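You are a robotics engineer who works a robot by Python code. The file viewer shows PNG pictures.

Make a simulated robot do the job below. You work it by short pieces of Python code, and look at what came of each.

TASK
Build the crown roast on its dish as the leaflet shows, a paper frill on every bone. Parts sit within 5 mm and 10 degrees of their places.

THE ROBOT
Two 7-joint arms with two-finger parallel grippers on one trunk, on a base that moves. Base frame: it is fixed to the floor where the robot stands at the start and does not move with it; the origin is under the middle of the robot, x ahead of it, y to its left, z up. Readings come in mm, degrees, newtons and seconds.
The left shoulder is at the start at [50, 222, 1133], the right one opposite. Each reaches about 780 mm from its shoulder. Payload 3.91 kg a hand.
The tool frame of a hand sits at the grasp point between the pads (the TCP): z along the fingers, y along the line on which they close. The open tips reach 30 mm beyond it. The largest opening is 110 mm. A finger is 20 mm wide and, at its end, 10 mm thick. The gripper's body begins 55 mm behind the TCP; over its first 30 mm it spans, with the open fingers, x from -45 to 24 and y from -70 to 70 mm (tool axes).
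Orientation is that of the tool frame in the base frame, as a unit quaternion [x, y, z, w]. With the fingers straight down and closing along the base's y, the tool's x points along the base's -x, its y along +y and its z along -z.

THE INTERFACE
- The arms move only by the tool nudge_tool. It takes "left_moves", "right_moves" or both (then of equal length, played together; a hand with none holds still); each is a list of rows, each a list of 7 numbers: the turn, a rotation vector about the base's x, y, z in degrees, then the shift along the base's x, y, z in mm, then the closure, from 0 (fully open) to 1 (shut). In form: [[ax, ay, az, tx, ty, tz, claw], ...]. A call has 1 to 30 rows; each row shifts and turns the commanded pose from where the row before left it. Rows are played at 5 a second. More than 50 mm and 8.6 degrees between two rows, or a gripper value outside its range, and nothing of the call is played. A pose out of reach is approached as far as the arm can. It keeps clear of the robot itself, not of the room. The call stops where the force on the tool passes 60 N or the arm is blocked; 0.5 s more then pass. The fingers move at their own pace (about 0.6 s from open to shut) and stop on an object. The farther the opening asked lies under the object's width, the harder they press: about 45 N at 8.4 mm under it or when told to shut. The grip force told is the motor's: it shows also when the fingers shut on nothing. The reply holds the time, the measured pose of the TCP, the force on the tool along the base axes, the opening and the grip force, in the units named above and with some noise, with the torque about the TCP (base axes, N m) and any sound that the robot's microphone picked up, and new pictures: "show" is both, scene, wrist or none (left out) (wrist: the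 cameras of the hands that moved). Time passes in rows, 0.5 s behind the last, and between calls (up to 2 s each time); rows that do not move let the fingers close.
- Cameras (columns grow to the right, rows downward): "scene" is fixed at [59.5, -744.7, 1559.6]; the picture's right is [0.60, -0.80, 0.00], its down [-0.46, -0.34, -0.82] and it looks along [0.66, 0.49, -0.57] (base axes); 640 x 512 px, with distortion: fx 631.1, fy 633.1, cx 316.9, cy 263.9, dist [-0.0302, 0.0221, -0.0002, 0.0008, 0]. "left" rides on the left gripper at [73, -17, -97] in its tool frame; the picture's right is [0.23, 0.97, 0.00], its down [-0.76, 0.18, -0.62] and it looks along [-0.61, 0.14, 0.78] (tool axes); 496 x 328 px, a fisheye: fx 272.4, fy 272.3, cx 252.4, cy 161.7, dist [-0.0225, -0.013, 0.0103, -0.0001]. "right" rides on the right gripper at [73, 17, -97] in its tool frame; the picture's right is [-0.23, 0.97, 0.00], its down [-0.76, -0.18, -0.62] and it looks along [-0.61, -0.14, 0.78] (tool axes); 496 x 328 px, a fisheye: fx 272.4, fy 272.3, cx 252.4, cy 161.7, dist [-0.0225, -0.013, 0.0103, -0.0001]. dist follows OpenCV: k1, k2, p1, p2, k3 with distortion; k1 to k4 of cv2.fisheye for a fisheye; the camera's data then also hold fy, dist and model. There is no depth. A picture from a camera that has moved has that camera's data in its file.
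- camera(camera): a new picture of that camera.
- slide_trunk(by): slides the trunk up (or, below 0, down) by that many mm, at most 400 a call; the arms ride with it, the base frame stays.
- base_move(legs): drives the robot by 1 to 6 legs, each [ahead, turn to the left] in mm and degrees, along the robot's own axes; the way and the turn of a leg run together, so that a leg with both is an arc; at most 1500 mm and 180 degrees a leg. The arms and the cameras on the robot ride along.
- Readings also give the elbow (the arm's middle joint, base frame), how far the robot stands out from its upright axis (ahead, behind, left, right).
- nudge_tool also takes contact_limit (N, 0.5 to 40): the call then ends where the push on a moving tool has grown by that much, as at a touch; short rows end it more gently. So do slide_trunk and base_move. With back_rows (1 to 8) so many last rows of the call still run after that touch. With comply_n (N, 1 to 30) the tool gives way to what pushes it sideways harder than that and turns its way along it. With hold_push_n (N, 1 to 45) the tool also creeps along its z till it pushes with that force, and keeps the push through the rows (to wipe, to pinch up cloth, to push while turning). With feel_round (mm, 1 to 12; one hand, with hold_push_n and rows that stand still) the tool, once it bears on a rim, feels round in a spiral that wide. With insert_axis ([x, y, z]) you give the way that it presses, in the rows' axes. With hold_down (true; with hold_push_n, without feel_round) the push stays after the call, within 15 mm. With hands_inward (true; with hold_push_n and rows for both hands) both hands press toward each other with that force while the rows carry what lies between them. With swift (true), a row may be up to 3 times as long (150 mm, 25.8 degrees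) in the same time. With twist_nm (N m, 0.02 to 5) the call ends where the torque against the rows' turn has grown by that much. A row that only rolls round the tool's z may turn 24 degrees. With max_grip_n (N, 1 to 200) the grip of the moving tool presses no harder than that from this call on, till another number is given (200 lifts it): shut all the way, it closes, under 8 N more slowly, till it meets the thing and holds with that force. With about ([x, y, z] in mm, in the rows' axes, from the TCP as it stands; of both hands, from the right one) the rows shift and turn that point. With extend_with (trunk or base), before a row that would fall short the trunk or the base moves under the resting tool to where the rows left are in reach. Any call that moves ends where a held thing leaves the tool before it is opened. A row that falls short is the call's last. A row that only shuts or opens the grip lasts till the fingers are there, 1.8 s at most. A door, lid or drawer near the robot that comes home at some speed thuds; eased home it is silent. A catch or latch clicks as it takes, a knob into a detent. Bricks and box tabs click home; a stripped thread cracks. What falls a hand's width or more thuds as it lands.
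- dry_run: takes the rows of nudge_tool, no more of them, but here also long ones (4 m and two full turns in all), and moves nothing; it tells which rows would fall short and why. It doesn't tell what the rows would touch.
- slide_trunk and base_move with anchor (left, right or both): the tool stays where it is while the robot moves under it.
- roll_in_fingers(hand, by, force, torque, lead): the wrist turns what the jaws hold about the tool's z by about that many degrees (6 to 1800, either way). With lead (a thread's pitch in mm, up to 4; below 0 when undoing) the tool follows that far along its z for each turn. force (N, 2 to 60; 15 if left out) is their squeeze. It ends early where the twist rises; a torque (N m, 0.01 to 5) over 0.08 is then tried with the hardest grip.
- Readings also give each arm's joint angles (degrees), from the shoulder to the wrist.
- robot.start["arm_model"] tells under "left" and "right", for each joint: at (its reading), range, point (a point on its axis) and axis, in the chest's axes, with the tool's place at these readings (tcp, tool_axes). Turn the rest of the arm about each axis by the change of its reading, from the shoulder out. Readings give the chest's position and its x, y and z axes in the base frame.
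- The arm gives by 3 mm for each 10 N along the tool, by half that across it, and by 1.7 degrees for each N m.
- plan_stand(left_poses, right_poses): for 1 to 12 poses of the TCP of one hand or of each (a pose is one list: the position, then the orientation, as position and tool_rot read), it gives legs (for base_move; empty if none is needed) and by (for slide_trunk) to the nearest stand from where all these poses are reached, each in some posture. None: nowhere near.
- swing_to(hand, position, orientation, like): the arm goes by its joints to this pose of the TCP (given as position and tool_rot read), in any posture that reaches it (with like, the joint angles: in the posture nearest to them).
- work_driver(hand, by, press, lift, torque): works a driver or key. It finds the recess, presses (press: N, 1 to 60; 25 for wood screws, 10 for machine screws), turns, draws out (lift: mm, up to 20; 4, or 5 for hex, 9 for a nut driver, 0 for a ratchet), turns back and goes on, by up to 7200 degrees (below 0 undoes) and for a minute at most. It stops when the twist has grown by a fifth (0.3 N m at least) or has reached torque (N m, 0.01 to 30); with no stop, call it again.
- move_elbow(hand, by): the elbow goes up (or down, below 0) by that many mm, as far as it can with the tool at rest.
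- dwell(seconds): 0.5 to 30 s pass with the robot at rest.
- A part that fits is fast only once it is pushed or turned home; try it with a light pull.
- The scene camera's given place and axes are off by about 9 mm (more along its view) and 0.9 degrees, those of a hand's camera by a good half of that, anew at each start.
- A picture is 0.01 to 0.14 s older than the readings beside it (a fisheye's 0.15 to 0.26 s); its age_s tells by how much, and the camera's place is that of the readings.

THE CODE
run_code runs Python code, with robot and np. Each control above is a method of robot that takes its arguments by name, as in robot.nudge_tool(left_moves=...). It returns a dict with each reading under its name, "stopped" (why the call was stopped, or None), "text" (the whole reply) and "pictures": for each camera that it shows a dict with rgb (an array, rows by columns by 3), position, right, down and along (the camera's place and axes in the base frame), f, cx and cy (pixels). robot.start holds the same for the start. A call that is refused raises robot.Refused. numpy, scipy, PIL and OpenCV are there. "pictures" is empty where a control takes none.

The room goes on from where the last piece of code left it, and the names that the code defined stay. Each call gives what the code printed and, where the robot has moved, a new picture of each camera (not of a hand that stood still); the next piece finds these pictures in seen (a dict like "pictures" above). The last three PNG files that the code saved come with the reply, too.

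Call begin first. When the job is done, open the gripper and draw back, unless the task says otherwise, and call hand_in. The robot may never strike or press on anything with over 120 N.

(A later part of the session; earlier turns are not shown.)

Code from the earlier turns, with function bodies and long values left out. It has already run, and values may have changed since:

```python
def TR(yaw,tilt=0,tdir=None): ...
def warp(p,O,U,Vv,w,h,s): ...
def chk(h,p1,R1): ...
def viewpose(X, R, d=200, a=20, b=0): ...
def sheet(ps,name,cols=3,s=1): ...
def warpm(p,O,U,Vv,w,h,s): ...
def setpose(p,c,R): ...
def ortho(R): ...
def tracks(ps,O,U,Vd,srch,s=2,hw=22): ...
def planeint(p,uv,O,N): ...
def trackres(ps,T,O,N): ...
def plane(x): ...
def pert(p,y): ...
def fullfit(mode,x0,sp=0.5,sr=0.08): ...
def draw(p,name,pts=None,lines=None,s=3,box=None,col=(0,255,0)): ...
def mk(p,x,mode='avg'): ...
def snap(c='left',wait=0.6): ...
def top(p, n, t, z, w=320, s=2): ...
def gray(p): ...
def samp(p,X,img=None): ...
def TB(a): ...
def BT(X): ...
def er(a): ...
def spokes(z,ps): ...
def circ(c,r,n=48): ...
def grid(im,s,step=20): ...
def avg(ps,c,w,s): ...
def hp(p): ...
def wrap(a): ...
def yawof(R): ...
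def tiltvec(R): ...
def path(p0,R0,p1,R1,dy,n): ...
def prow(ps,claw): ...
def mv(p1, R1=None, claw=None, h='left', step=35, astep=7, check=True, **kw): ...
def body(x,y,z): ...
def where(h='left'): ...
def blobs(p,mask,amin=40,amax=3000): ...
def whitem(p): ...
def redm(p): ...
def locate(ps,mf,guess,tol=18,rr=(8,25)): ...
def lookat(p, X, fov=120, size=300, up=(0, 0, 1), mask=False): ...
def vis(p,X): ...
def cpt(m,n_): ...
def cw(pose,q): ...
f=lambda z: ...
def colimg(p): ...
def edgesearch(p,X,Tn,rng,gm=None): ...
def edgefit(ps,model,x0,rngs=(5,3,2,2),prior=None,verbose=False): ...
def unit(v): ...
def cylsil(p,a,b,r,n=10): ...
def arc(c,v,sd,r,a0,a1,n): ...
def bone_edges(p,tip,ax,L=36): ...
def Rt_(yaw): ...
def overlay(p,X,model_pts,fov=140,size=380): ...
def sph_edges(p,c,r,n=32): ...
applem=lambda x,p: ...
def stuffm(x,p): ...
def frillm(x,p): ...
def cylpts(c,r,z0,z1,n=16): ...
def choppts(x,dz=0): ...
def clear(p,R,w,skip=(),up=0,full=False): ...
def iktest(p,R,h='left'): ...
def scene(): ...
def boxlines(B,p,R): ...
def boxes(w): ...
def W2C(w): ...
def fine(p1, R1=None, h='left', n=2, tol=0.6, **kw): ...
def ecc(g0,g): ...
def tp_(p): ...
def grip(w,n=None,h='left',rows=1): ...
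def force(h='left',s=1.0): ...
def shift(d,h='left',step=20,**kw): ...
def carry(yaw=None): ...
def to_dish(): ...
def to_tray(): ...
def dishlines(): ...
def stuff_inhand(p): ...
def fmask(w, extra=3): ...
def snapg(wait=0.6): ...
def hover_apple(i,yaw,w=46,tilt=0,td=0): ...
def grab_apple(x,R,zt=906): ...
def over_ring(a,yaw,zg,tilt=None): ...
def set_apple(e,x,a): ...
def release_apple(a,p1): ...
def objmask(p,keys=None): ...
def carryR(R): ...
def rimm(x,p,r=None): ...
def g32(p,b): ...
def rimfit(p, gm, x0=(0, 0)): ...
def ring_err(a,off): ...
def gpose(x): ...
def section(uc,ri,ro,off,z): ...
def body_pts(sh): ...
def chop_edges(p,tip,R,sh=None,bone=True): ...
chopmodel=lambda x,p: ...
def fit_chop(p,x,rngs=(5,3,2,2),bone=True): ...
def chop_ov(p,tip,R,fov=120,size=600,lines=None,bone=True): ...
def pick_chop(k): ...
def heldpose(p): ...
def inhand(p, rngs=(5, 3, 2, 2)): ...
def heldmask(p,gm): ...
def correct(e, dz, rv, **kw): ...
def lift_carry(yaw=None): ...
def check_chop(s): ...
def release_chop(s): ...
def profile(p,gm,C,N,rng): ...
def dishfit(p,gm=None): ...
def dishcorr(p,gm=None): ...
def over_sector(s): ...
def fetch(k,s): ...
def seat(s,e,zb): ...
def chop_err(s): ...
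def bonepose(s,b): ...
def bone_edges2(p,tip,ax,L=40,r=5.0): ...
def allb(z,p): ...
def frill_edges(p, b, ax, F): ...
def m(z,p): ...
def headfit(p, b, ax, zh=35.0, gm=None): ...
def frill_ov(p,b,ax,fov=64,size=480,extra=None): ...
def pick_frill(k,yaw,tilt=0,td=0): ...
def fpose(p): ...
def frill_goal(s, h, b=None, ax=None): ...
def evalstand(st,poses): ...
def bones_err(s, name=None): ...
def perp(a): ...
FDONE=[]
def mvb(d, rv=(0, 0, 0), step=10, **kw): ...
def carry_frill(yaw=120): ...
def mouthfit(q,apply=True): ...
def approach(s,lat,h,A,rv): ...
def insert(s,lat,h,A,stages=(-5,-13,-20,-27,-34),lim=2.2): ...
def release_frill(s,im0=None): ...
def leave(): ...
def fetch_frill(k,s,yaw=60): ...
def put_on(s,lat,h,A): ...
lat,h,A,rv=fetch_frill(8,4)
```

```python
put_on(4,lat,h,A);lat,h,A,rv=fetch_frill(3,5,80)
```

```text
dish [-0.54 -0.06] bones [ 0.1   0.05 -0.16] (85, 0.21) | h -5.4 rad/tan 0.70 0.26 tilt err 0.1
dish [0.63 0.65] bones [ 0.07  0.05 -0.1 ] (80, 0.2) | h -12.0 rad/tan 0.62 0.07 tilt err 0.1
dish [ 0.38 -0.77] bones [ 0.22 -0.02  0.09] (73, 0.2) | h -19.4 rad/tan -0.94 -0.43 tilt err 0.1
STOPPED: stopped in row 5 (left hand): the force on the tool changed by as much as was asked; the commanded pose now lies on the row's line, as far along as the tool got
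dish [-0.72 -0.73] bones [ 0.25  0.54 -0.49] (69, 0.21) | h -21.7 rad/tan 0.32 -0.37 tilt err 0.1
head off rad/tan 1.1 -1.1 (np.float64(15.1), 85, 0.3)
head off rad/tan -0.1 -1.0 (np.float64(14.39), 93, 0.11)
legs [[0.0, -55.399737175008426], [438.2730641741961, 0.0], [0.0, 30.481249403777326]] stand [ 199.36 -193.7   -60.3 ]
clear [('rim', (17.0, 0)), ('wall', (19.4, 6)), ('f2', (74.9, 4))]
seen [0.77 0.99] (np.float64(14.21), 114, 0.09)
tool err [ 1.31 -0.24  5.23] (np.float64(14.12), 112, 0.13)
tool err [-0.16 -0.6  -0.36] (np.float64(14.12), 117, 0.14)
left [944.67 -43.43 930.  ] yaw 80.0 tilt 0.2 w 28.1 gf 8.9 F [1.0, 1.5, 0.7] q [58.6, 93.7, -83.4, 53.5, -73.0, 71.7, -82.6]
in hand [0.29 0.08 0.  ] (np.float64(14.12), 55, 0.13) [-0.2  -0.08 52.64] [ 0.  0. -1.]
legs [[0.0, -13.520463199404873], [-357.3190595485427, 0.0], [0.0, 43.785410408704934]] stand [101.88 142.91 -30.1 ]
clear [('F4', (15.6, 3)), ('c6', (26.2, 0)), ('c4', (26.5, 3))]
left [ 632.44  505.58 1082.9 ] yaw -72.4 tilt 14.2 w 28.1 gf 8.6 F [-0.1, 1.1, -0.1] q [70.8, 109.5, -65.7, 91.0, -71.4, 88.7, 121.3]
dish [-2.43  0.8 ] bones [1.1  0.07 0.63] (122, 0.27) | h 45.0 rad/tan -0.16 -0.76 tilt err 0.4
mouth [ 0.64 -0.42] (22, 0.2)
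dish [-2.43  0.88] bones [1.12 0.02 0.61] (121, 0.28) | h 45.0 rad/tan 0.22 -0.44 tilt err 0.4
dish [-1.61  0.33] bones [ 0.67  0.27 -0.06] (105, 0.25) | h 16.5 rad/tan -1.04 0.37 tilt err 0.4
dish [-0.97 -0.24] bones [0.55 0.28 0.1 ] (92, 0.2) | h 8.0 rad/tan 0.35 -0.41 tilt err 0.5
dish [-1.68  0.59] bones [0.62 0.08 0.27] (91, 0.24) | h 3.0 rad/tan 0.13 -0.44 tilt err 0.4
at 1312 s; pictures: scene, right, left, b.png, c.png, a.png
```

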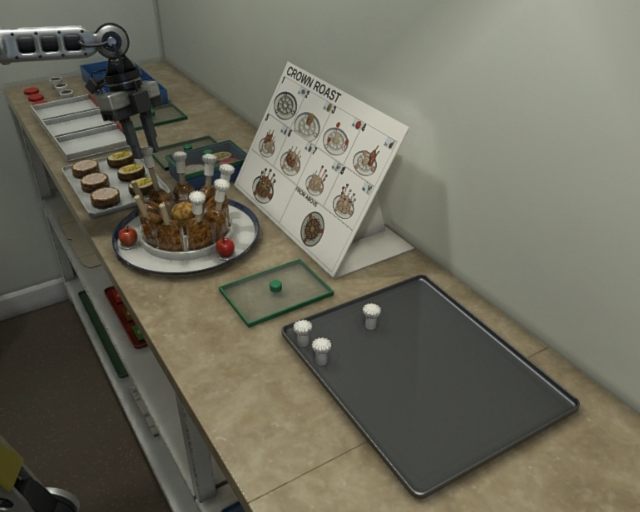

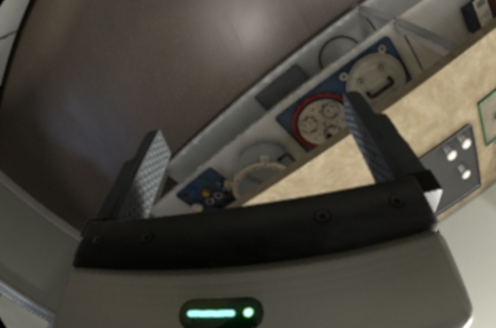

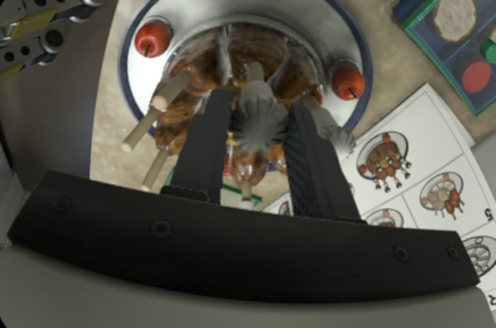

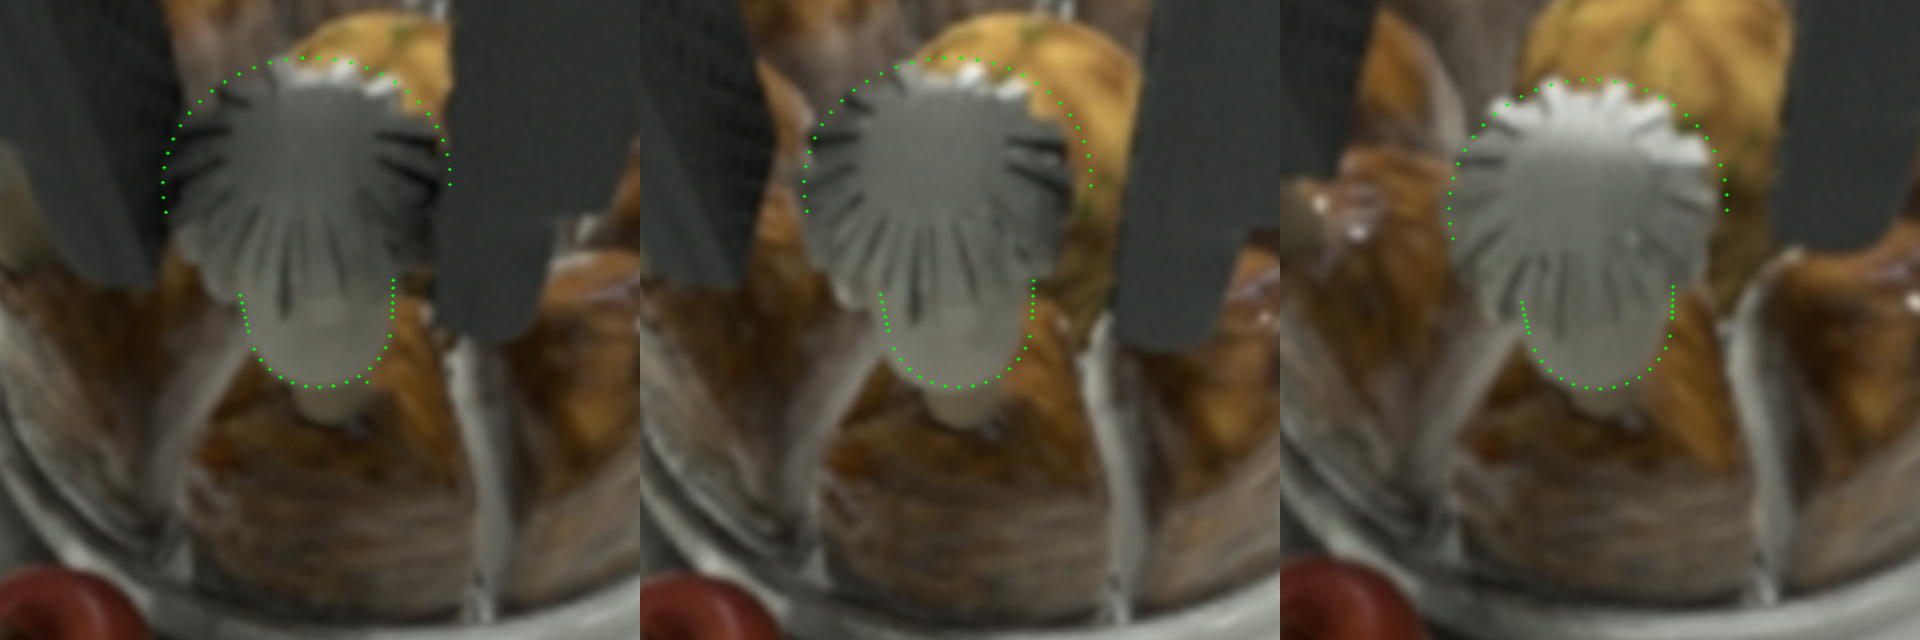

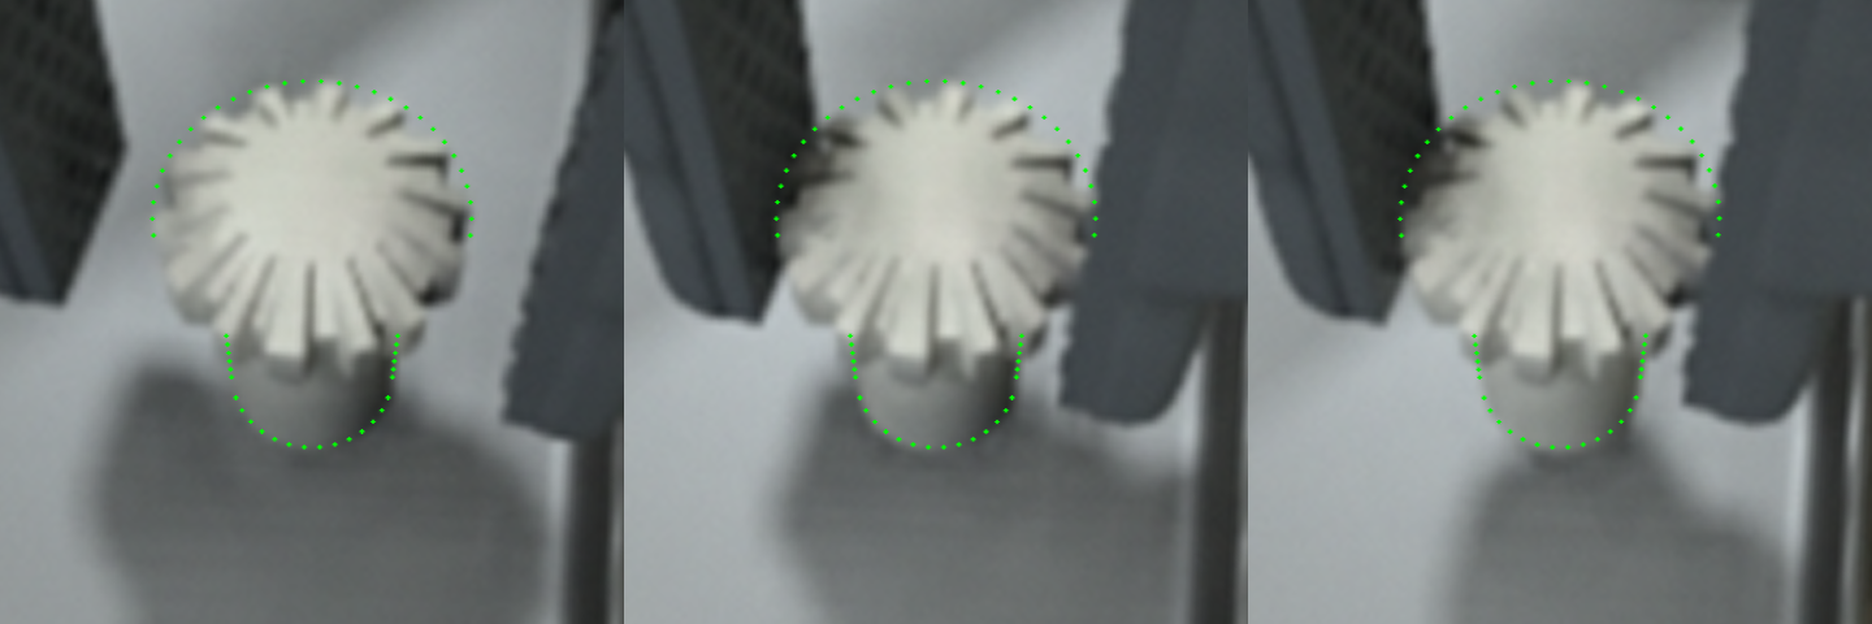

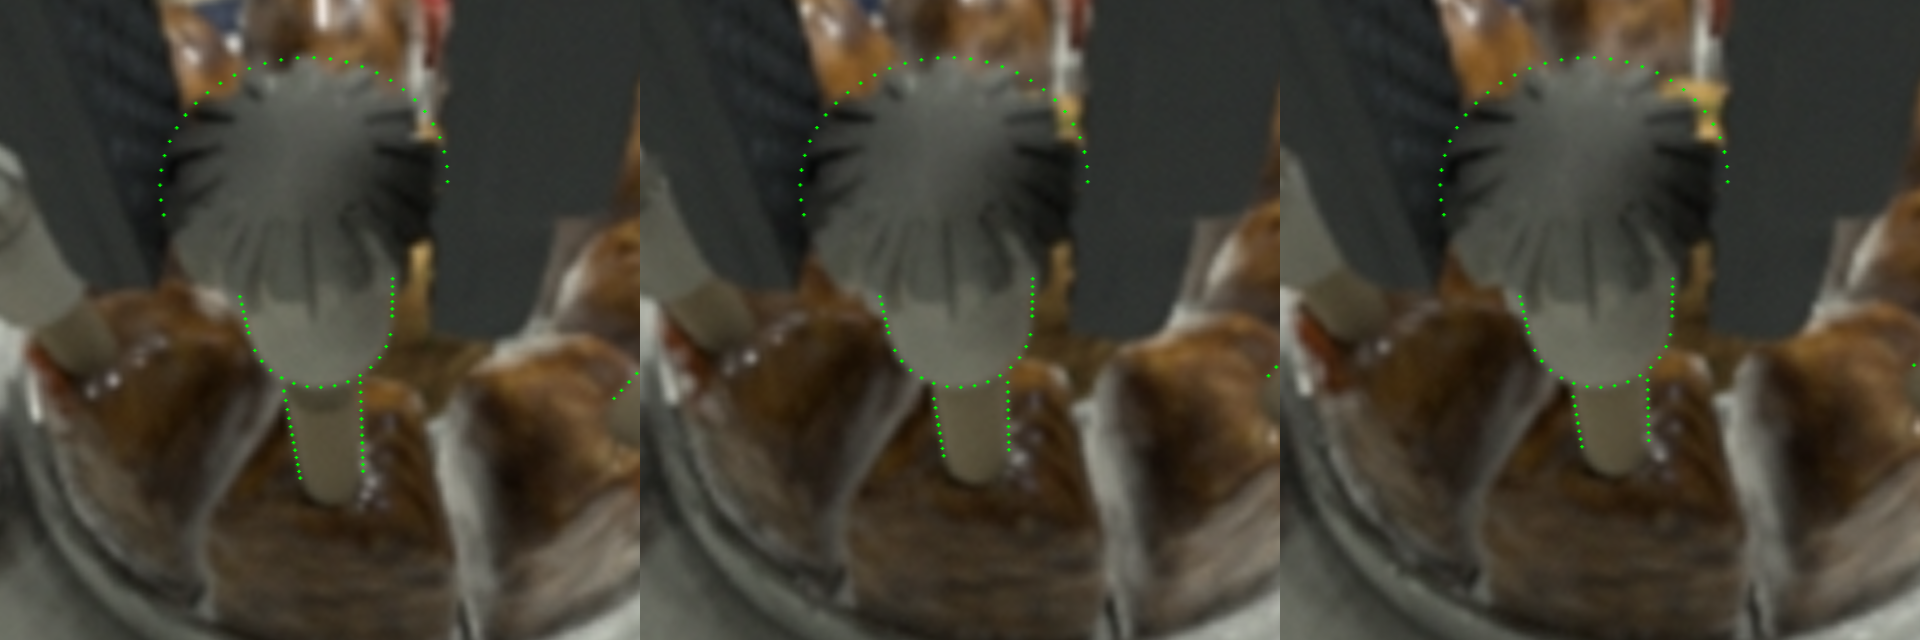

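```python
put_on(5,lat,h,A)
print(FDONE)
lat,h,A,rv=fetch_frill(2,6)
print(lat,h,A,rv)
```

```text
dish [-0.54  0.13] bones [ 0.2   0.07 -0.16] (81, 0.22) | h -4.9 rad/tan 0.78 1.17 tilt err 0.3
dish [-0.96  0.49] bones [ 0.04  0.21 -0.05] (79, 0.22) | h -12.0 rad/tan -0.53 0.43 tilt err 0.2
dish [-1.26  0.47] bones [ 0.35  0.2  -0.03] (68, 0.19) | h -19.6 rad/tan -0.07 -0.38 tilt err 0.4
STOPPED: stopped in row 4 (left hand): the force on the tool changed by as much as was asked; the commanded pose now lies on the row's line, as far along as the tool got
dish [-1.1 -0. ] bones [ 0.36  0.28 -0.1 ] (67, 0.18) | h -22.0 rad/tan 0.02 -0.24 tilt err 0.4
head off rad/tan 1.3 -0.8 (np.float64(14.78), 89, 1.18)
head off rad/tan 1.2 -0.2 (np.float64(14.49), 105, 0.36)
[0, 1, 2, 3, 4, 5]
legs [[0.0, -44.42950582666822], [343.75837367447417, 0.0], [0.0, 14.50491133899527]] stand [ 193.05 -184.88  -60.4 ]
clear [('rim', (36.9, 3)), ('f0', (66.7, 4)), ('f1', (70.5, 4))]
seen [ 0.4  -0.31] (np.float64(14.29), 120, 0.05)
tool err [-0.51 -0.54  4.09] (np.float64(14.32), 112, 0.06)
tool err [ 0.29 -0.71  0.12] (np.float64(14.3), 118, 0.06)
tool err [-0.82  0.3   0.16] (np.float64(14.28), 103, 0.03)
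left [819.75 -27.65 931.1 ] yaw 60.1 tilt 0.1 w 27.8 gf 5.1 F [-1.0, -0.3, 0.0] q [75.9, 116.3, -100.1, 94.3, -85.2, 67.0, -83.1]
in hand [-0.28 -0.1   0.  ] (np.float64(14.39), 56, 0.03) [-0.68  0.13 53.16] [-0. -0. -1.]
legs [[0.0, -30.60718958730672], [-154.96725386137754, 0.0], [0.0, 70.98801286275636]] stand [195.17 -32.44 -19.89]
clear [('F5', (17.7, 3)), ('c7', (25.5, 0)), ('c5', (27.0, 3))]
left [ 570.21  454.15 1080.4 ] yaw -32.4 tilt 14.5 w 27.8 gf 6.1 F [-0.5, 0.7, -0.1] q [78.7, 128.9, -75.6, 104.9, -73.3, 81.9, 144.3]
dish [-1.27 -1.64] bones [0.03 0.12 0.22] (101, 0.23) | h 42.6 rad/tan -0.07 -0.84 tilt err 0.1
mouth [ 0.27 -0.49] (23, 0.31)
dish [-1.22 -1.69] bones [-0.05  0.16  0.17] (102, 0.23) | h 42.6 rad/tan 0.07 -0.43 tilt err 0.1
dish [-1.45  0.12] bones [0.31 0.08 0.39] (88, 0.25) | h 17.6 rad/tan -0.33 -0.10 tilt err 0.2
dish [-2.19 -0.29] bones [0.18 0.44 0.19] (82, 0.22) | h 6.7 rad/tan -0.24 0.83 tilt err 0.3
dish [-0.85  0.2 ] bones [-0.37  0.2  -0.23] (81, 0.23) | h 2.8 rad/tan -0.04 -0.55 tilt err 0.1
[0.46 0.29 0.01] 2.782726300263277 [-0.15  0.2   0.97] [ 0.07 -0.07  0.02]
at 1376 s; pictures: scene, right, left, b.png, c.png, a.png
```

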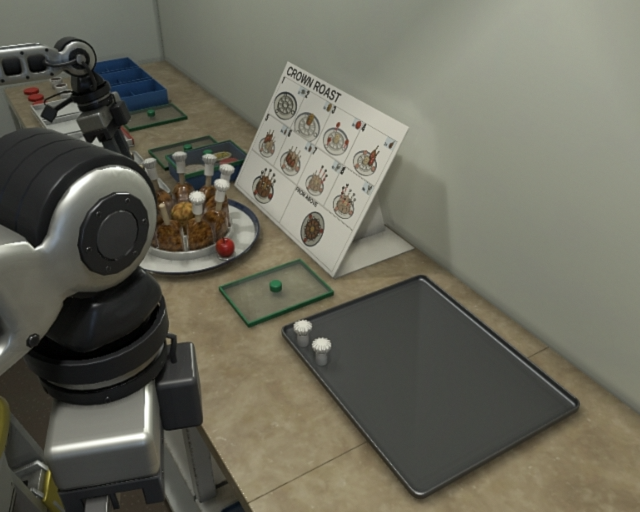

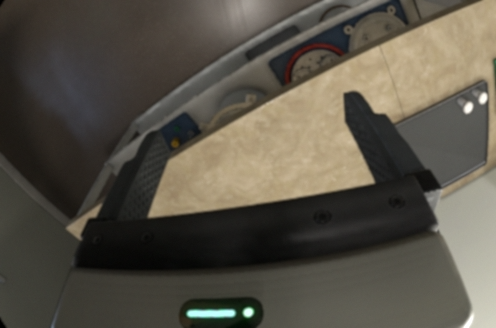

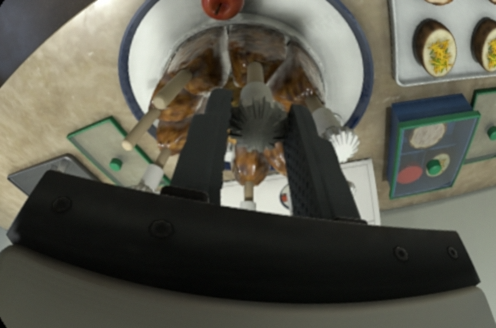

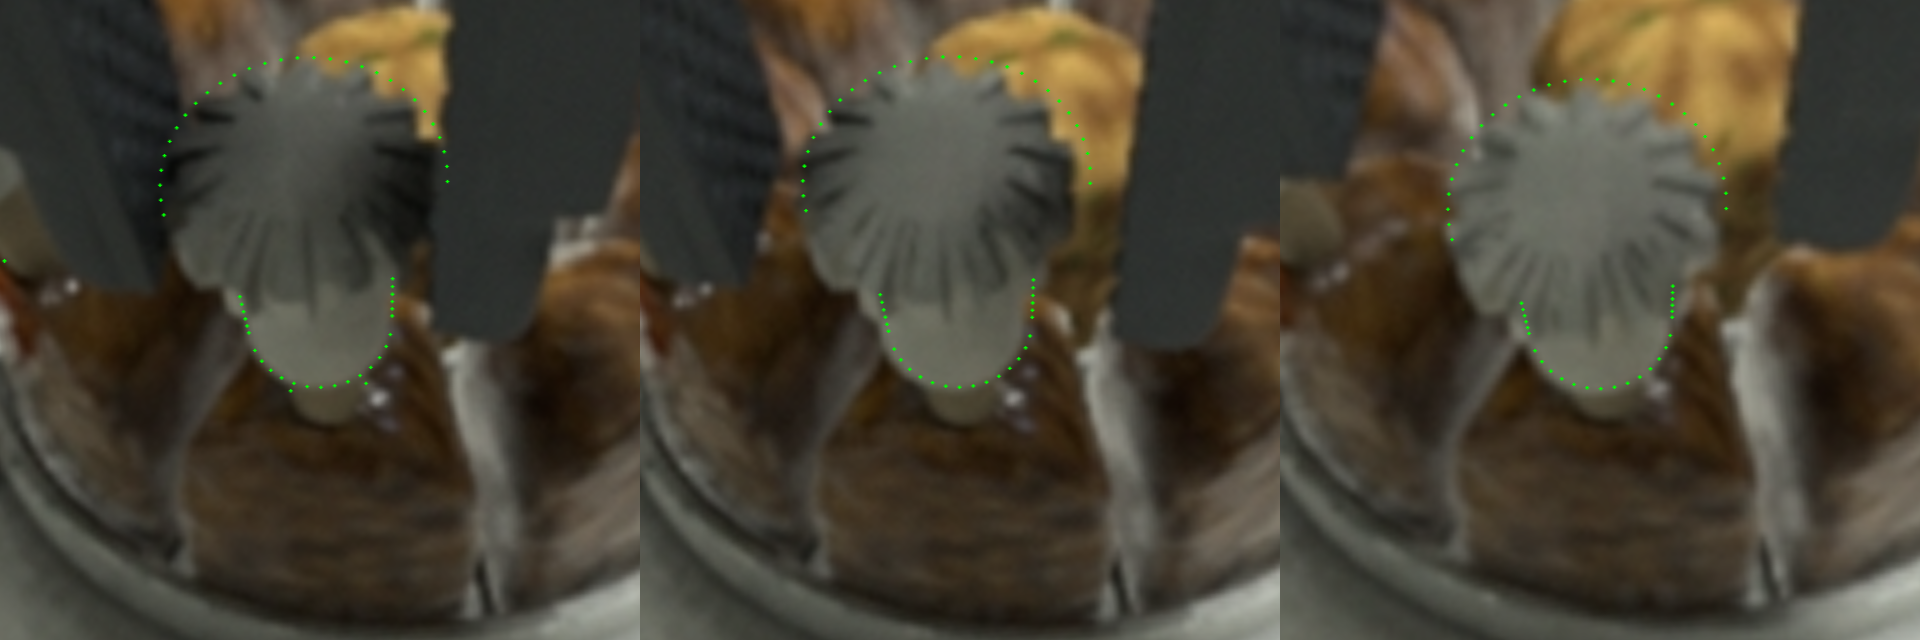

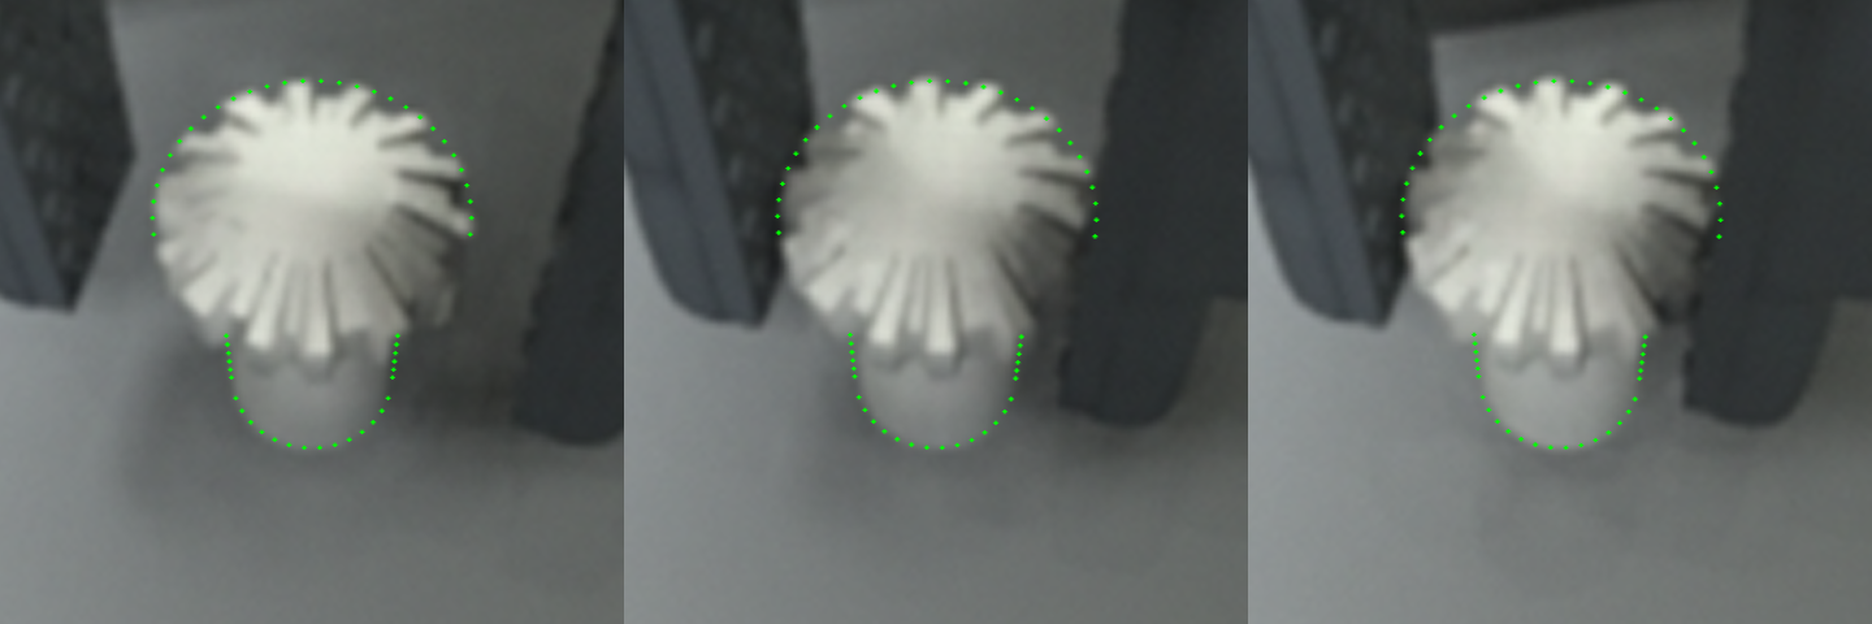

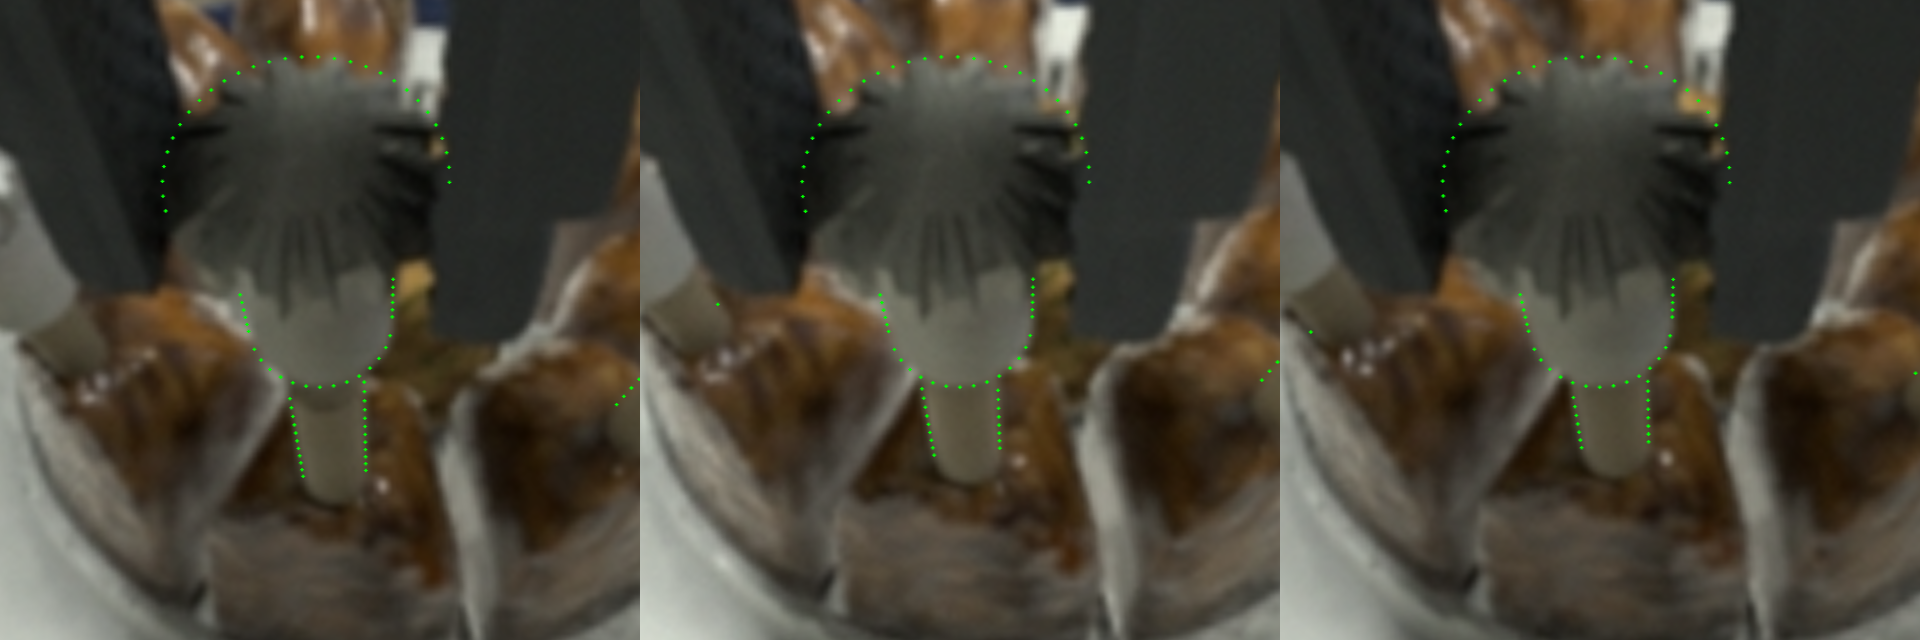

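```python
put_on(6,lat,h,A)
print(FDONE)
lat,h,A,rv=fetch_frill(1,7,90)
print(lat,h,A,rv)
```

```text
dish [-1.8  -0.24] bones [-0.14  0.12 -0.03] (76, 0.23) | h -3.9 rad/tan -0.45 -0.51 tilt err 0.2
dish [-1.51 -0.75] bones [-0.19  0.25 -0.19] (67, 0.22) | h -13.5 rad/tan 0.25 0.63 tilt err 0.2
dish [-1.14 -0.8 ] bones [ 0.03 -0.07  0.37] (69, 0.23) | h -17.8 rad/tan -0.19 -0.11 tilt err 0.1
STOPPED: stopped in row 7 (left hand): the force on the tool changed by as much as was asked; the commanded pose now lies on the row's line, as far along as the tool got
dish [-1.52 -0.38] bones [-0.32  0.19 -0.17] (64, 0.22) | h -22.2 rad/tan -0.13 0.12 tilt err 0.1
head off rad/tan 0.6 -0.0 (np.float64(15.26), 93, 1.22)
head off rad/tan 0.7 -0.6 (np.float64(15.07), 113, 0.47)
[0, 1, 2, 3, 4, 5, 6]
legs [[0.0, -70.33820530210153], [158.32046951741128, 0.0], [0.0, 30.265403484622766]] stand [ 194.17 -189.7   -59.87]
clear [('rim', (17.0, 3)), ('f0', (29.7, 4))]
seen [-0.43  0.46] (np.float64(14.42), 120, 0.06)
tool err [0.5  0.7  2.45] (np.float64(14.2), 116, 0.16)
tool err [0.33 0.62 0.13] (np.float64(14.19), 107, 0.17)
left [705.44 -55.07 931.  ] yaw 90.0 tilt 0.0 w 28.1 gf 6.2 F [0.7, 0.6, 0.3] q [76.6, 128.9, -103.4, 123.4, -96.1, 65.5, -35.5]
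in hand [ 0.01 -0.31 -0.  ] (np.float64(14.28), 62, 0.09) [ 0.29 -0.04 53.13] [ 0.  0. -1.]
legs [[0.0, -8.598887630745736], [-257.53751379389007, 0.0], [0.0, 48.44085256755807]] stand [101.9   46.73 -19.  ]
clear [('F6', (16.8, 3)), ('c8', (25.0, 0)), ('c6', (27.2, 3))]
left [ 555.35  377.31 1083.2 ] yaw 8.0 tilt 14.0 w 28.1 gf 6.2 F [0.3, 0.1, -0.1] q [66.5, 103.7, -57.5, 121.2, -90.7, 86.0, -133.6]
dish [-2.07 -2.06] bones [0.01 0.3  0.26] (72, 0.23) | h 44.3 rad/tan -2.49 -0.65 tilt err 0.1
mouth [ 0.39 -0.36] (24, 0.33)
dish [-2.04 -2.12] bones [-0.01  0.28  0.28] (73, 0.26) | h 44.4 rad/tan -2.19 -0.30 tilt err 0.1
dish [-1.52 -1.09] bones [-0.33  0.08 -0.04] (61, 0.26) | h 16.6 rad/tan -0.08 -0.35 tilt err 0.2
dish [-1.23 -1.41] bones [-0.55  0.01 -0.23] (55, 0.23) | h 6.8 rad/tan 0.46 0.23 tilt err 0.2
dish [-1.92 -1.51] bones [-0.32 -0.09  0.  ] (57, 0.24) | h 3.3 rad/tan -0.17 0.25 tilt err 0.3
[ 0.11 -0.28  0.04] 3.276010048267925 [-0.24  0.05  0.97] [-0.26 -0.11 -0.06]
at 1437 s; pictures: scene, right, left, b.png, c.png, a.png
```

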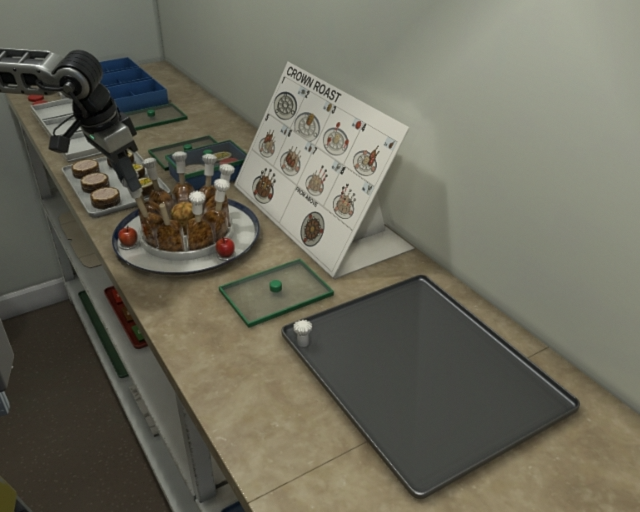

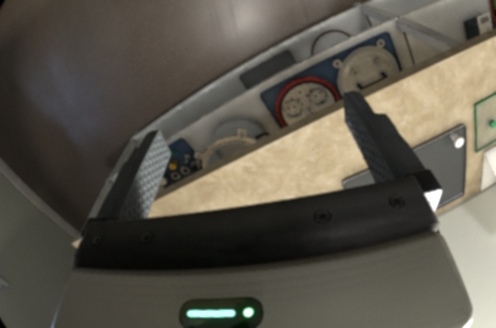

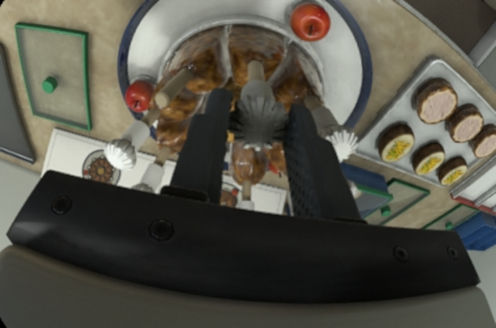

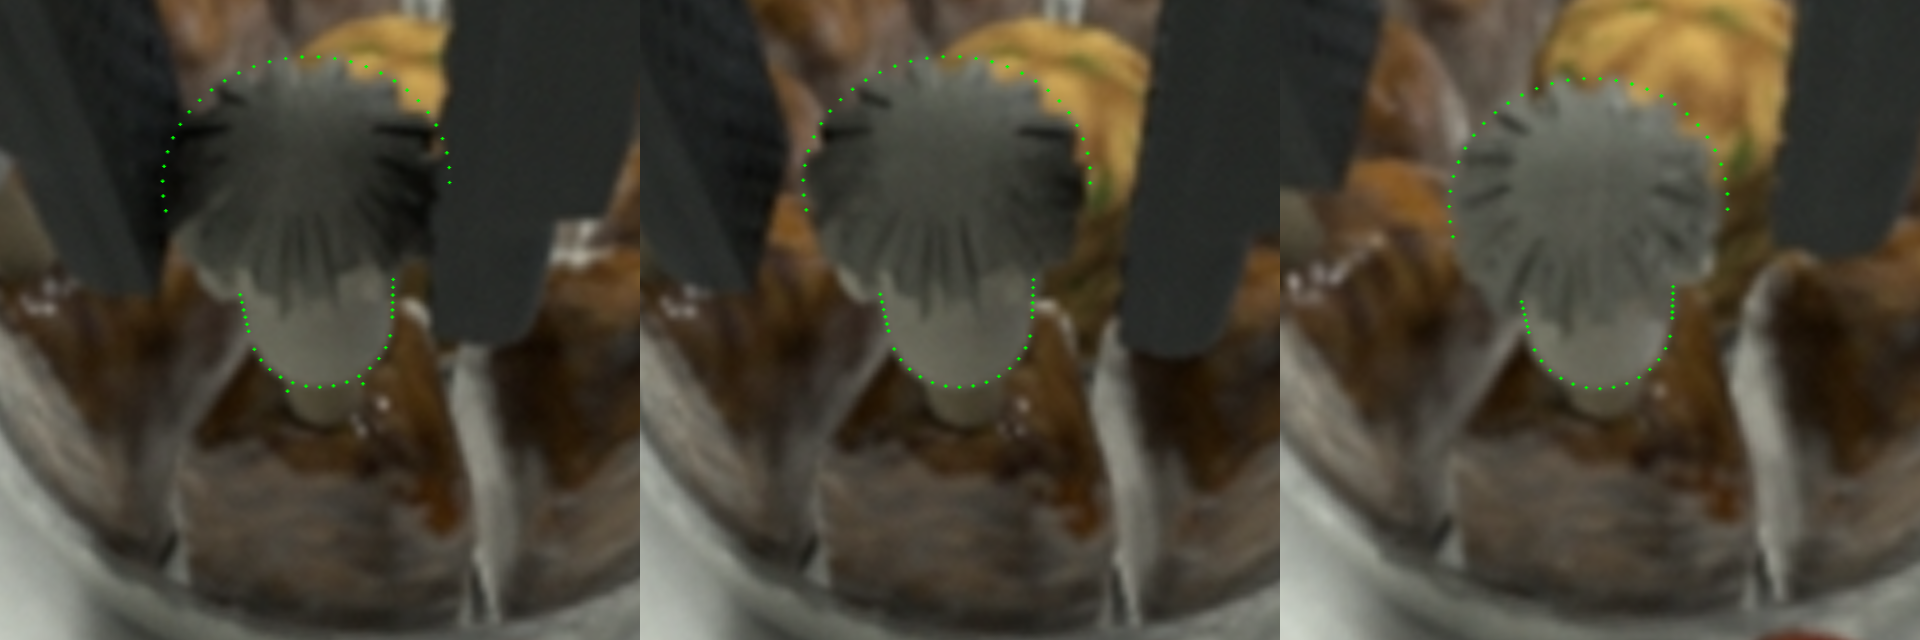

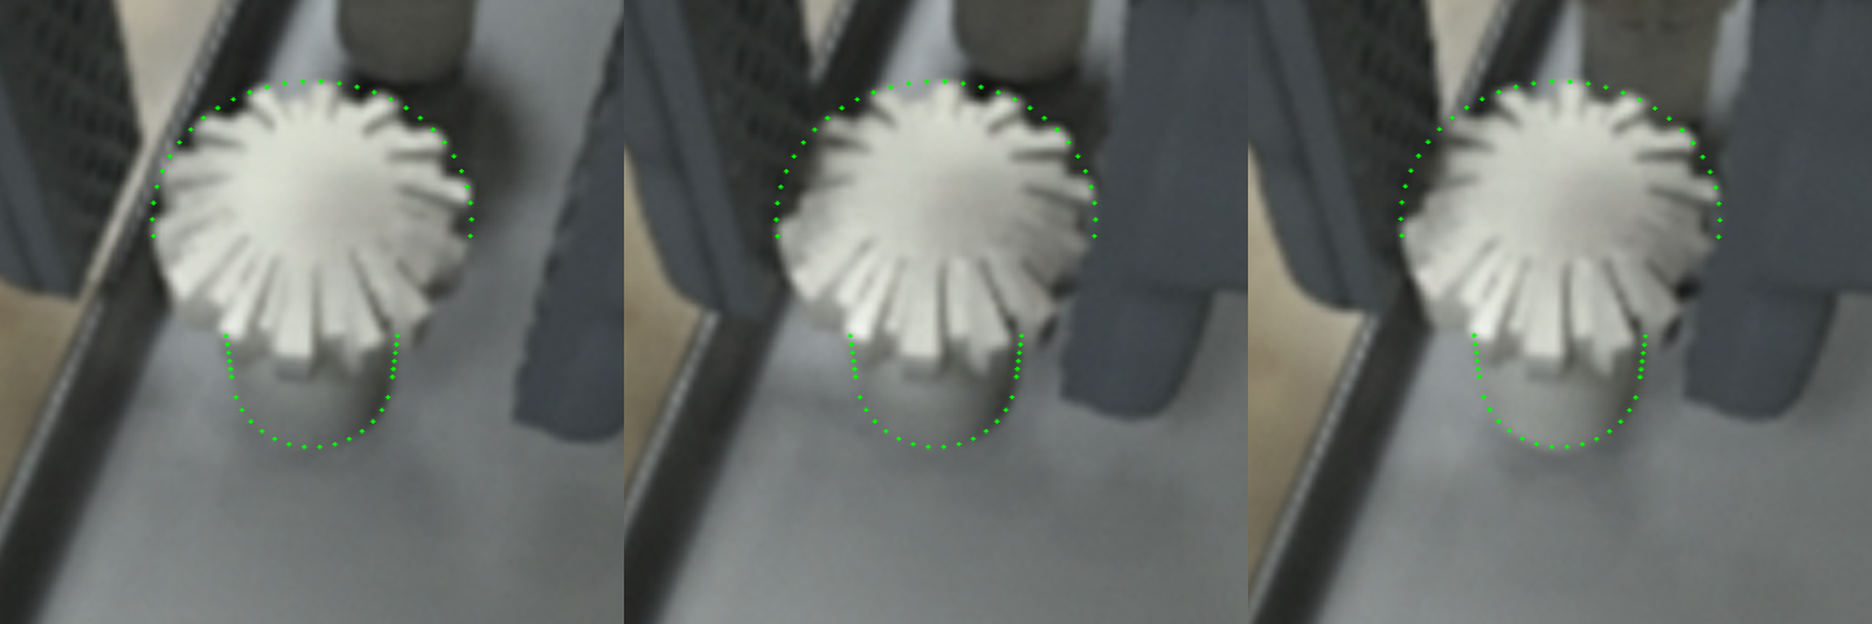

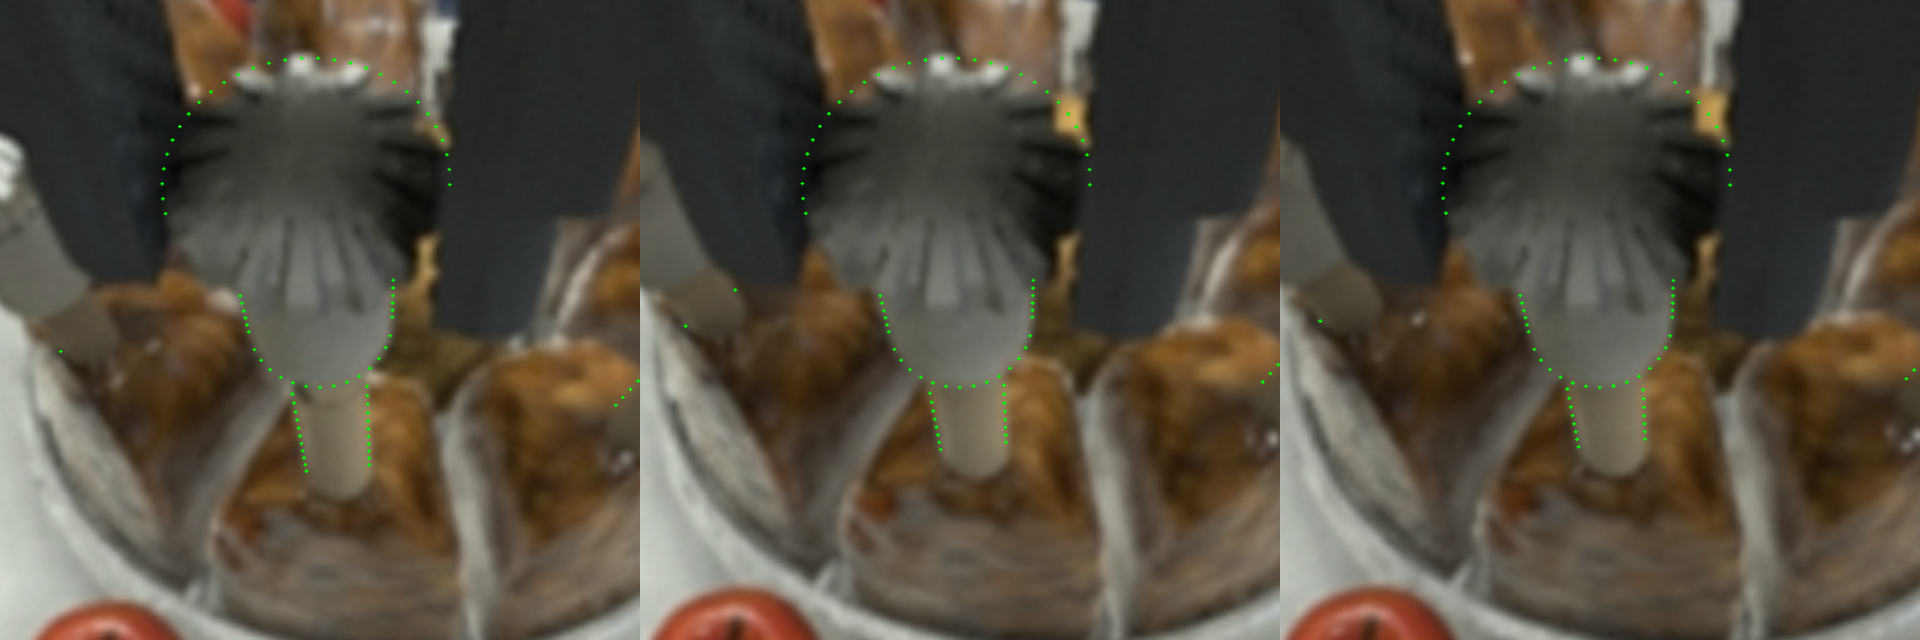

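```python
put_on(7,lat,h,A)
print(FDONE)
lat,h,A,rv=fetch_frill(0,8,90)
print(lat,h,A,rv)
```

```text
dish [-1.7  -1.34] bones [0.02 0.02 0.19] (52, 0.19) | h -4.2 rad/tan 0.10 -0.67 tilt err 0.2
dish [-1.9  -1.15] bones [-0.1  -0.11 -0.01] (46, 0.2) | h -11.1 rad/tan -0.02 0.13 tilt err 0.2
dish [-0.56 -0.81] bones [-0.54 -0.34 -0.41] (36, 0.23) | h -19.9 rad/tan 0.92 -0.07 tilt err 0.3
STOPPED: stopped in row 5 (left hand): the force on the tool changed by as much as was asked; the commanded pose now lies on the row's line, as far along as the tool got
dish [-1.37 -1.29] bones [ 0.14 -0.39  0.36] (37, 0.2) | h -21.1 rad/tan 0.38 -0.42 tilt err 0.3
head off rad/tan -0.8 -0.6 (np.float64(14.38), 94, 0.18)
head off rad/tan 0.6 -0.5 (np.float64(14.33), 97, 0.19)
[0, 1, 2, 3, 4, 5, 6, 7]
legs [[0.0, -49.45954123101146], [255.68558150257687, 0.0], [0.0, 8.44395554603156]] stand [ 195.52 -191.54  -60.43]
clear [('rim', (17.0, 3))]
seen [-0.66  0.8 ] (np.float64(14.21), 101, 0.1)
tool err [-0.35  0.57  4.47] (np.float64(14.21), 97, 0.11)
tool err [ 0.24 -0.54 -0.4 ] (np.float64(14.2), 100, 0.16)
left [701.81  -4.68 931.2 ] yaw 90.4 tilt 0.3 w 28.3 gf 5.9 F [-0.4, 0.0, -0.1] q [84.3, 139.6, -105.9, 121.1, -96.4, 70.9, -47.3]
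in hand [ 0.32 -0.27  0.  ] (np.float64(14.11), 57, 0.09) [ 0.09 -0.02 52.6 ] [ 0.  0. -1.]
legs [[0.0, -8.08292917142819], [-258.93617182548047, 0.0], [0.0, 48.48726383239722]] stand [101.04  47.58 -19.33]
clear [('F7', (15.7, 3)), ('F0', (18.7, 0)), ('c0', (26.1, 0))]
left [ 591.48  311.94 1081.1 ] yaw 47.4 tilt 14.0 w 28.3 gf 5.5 F [-0.3, 0.0, 0.4] q [77.9, 80.5, -64.6, 115.5, -100.2, 105.6, -81.8]
dish [-1.44 -2.39] bones [ 0.23 -0.    0.25] (39, 0.32) | h 43.1 rad/tan -2.44 -0.40 tilt err 0.4
mouth [ 0.6  -0.21] (24, 0.32)
dish [-1.4  -2.46] bones [0.21 0.02 0.26] (40, 0.31) | h 43.1 rad/tan -2.06 -0.25 tilt err 0.4
dish [-1.15 -2.58] bones [-0.27 -0.35 -0.12] (30, 0.31) | h 15.9 rad/tan -1.54 -0.33 tilt err 0.4
dish [-0.95 -2.52] bones [-0.35 -0.23 -0.09] (24, 0.33) | h 8.1 rad/tan 0.12 -0.37 tilt err 0.5
dish [-1.36 -2.36] bones [-0.21 -0.24 -0.08] (21, 0.25) | h 3.2 rad/tan 0.12 0.27 tilt err 0.4
[ 0.02 -0.29 -0.03] 3.171188380589065 [-0.22 -0.11  0.97] [ 0.32 -0.22  0.05]
at 1494 s; pictures: scene, right, left, b.png, c.png, a.png
```

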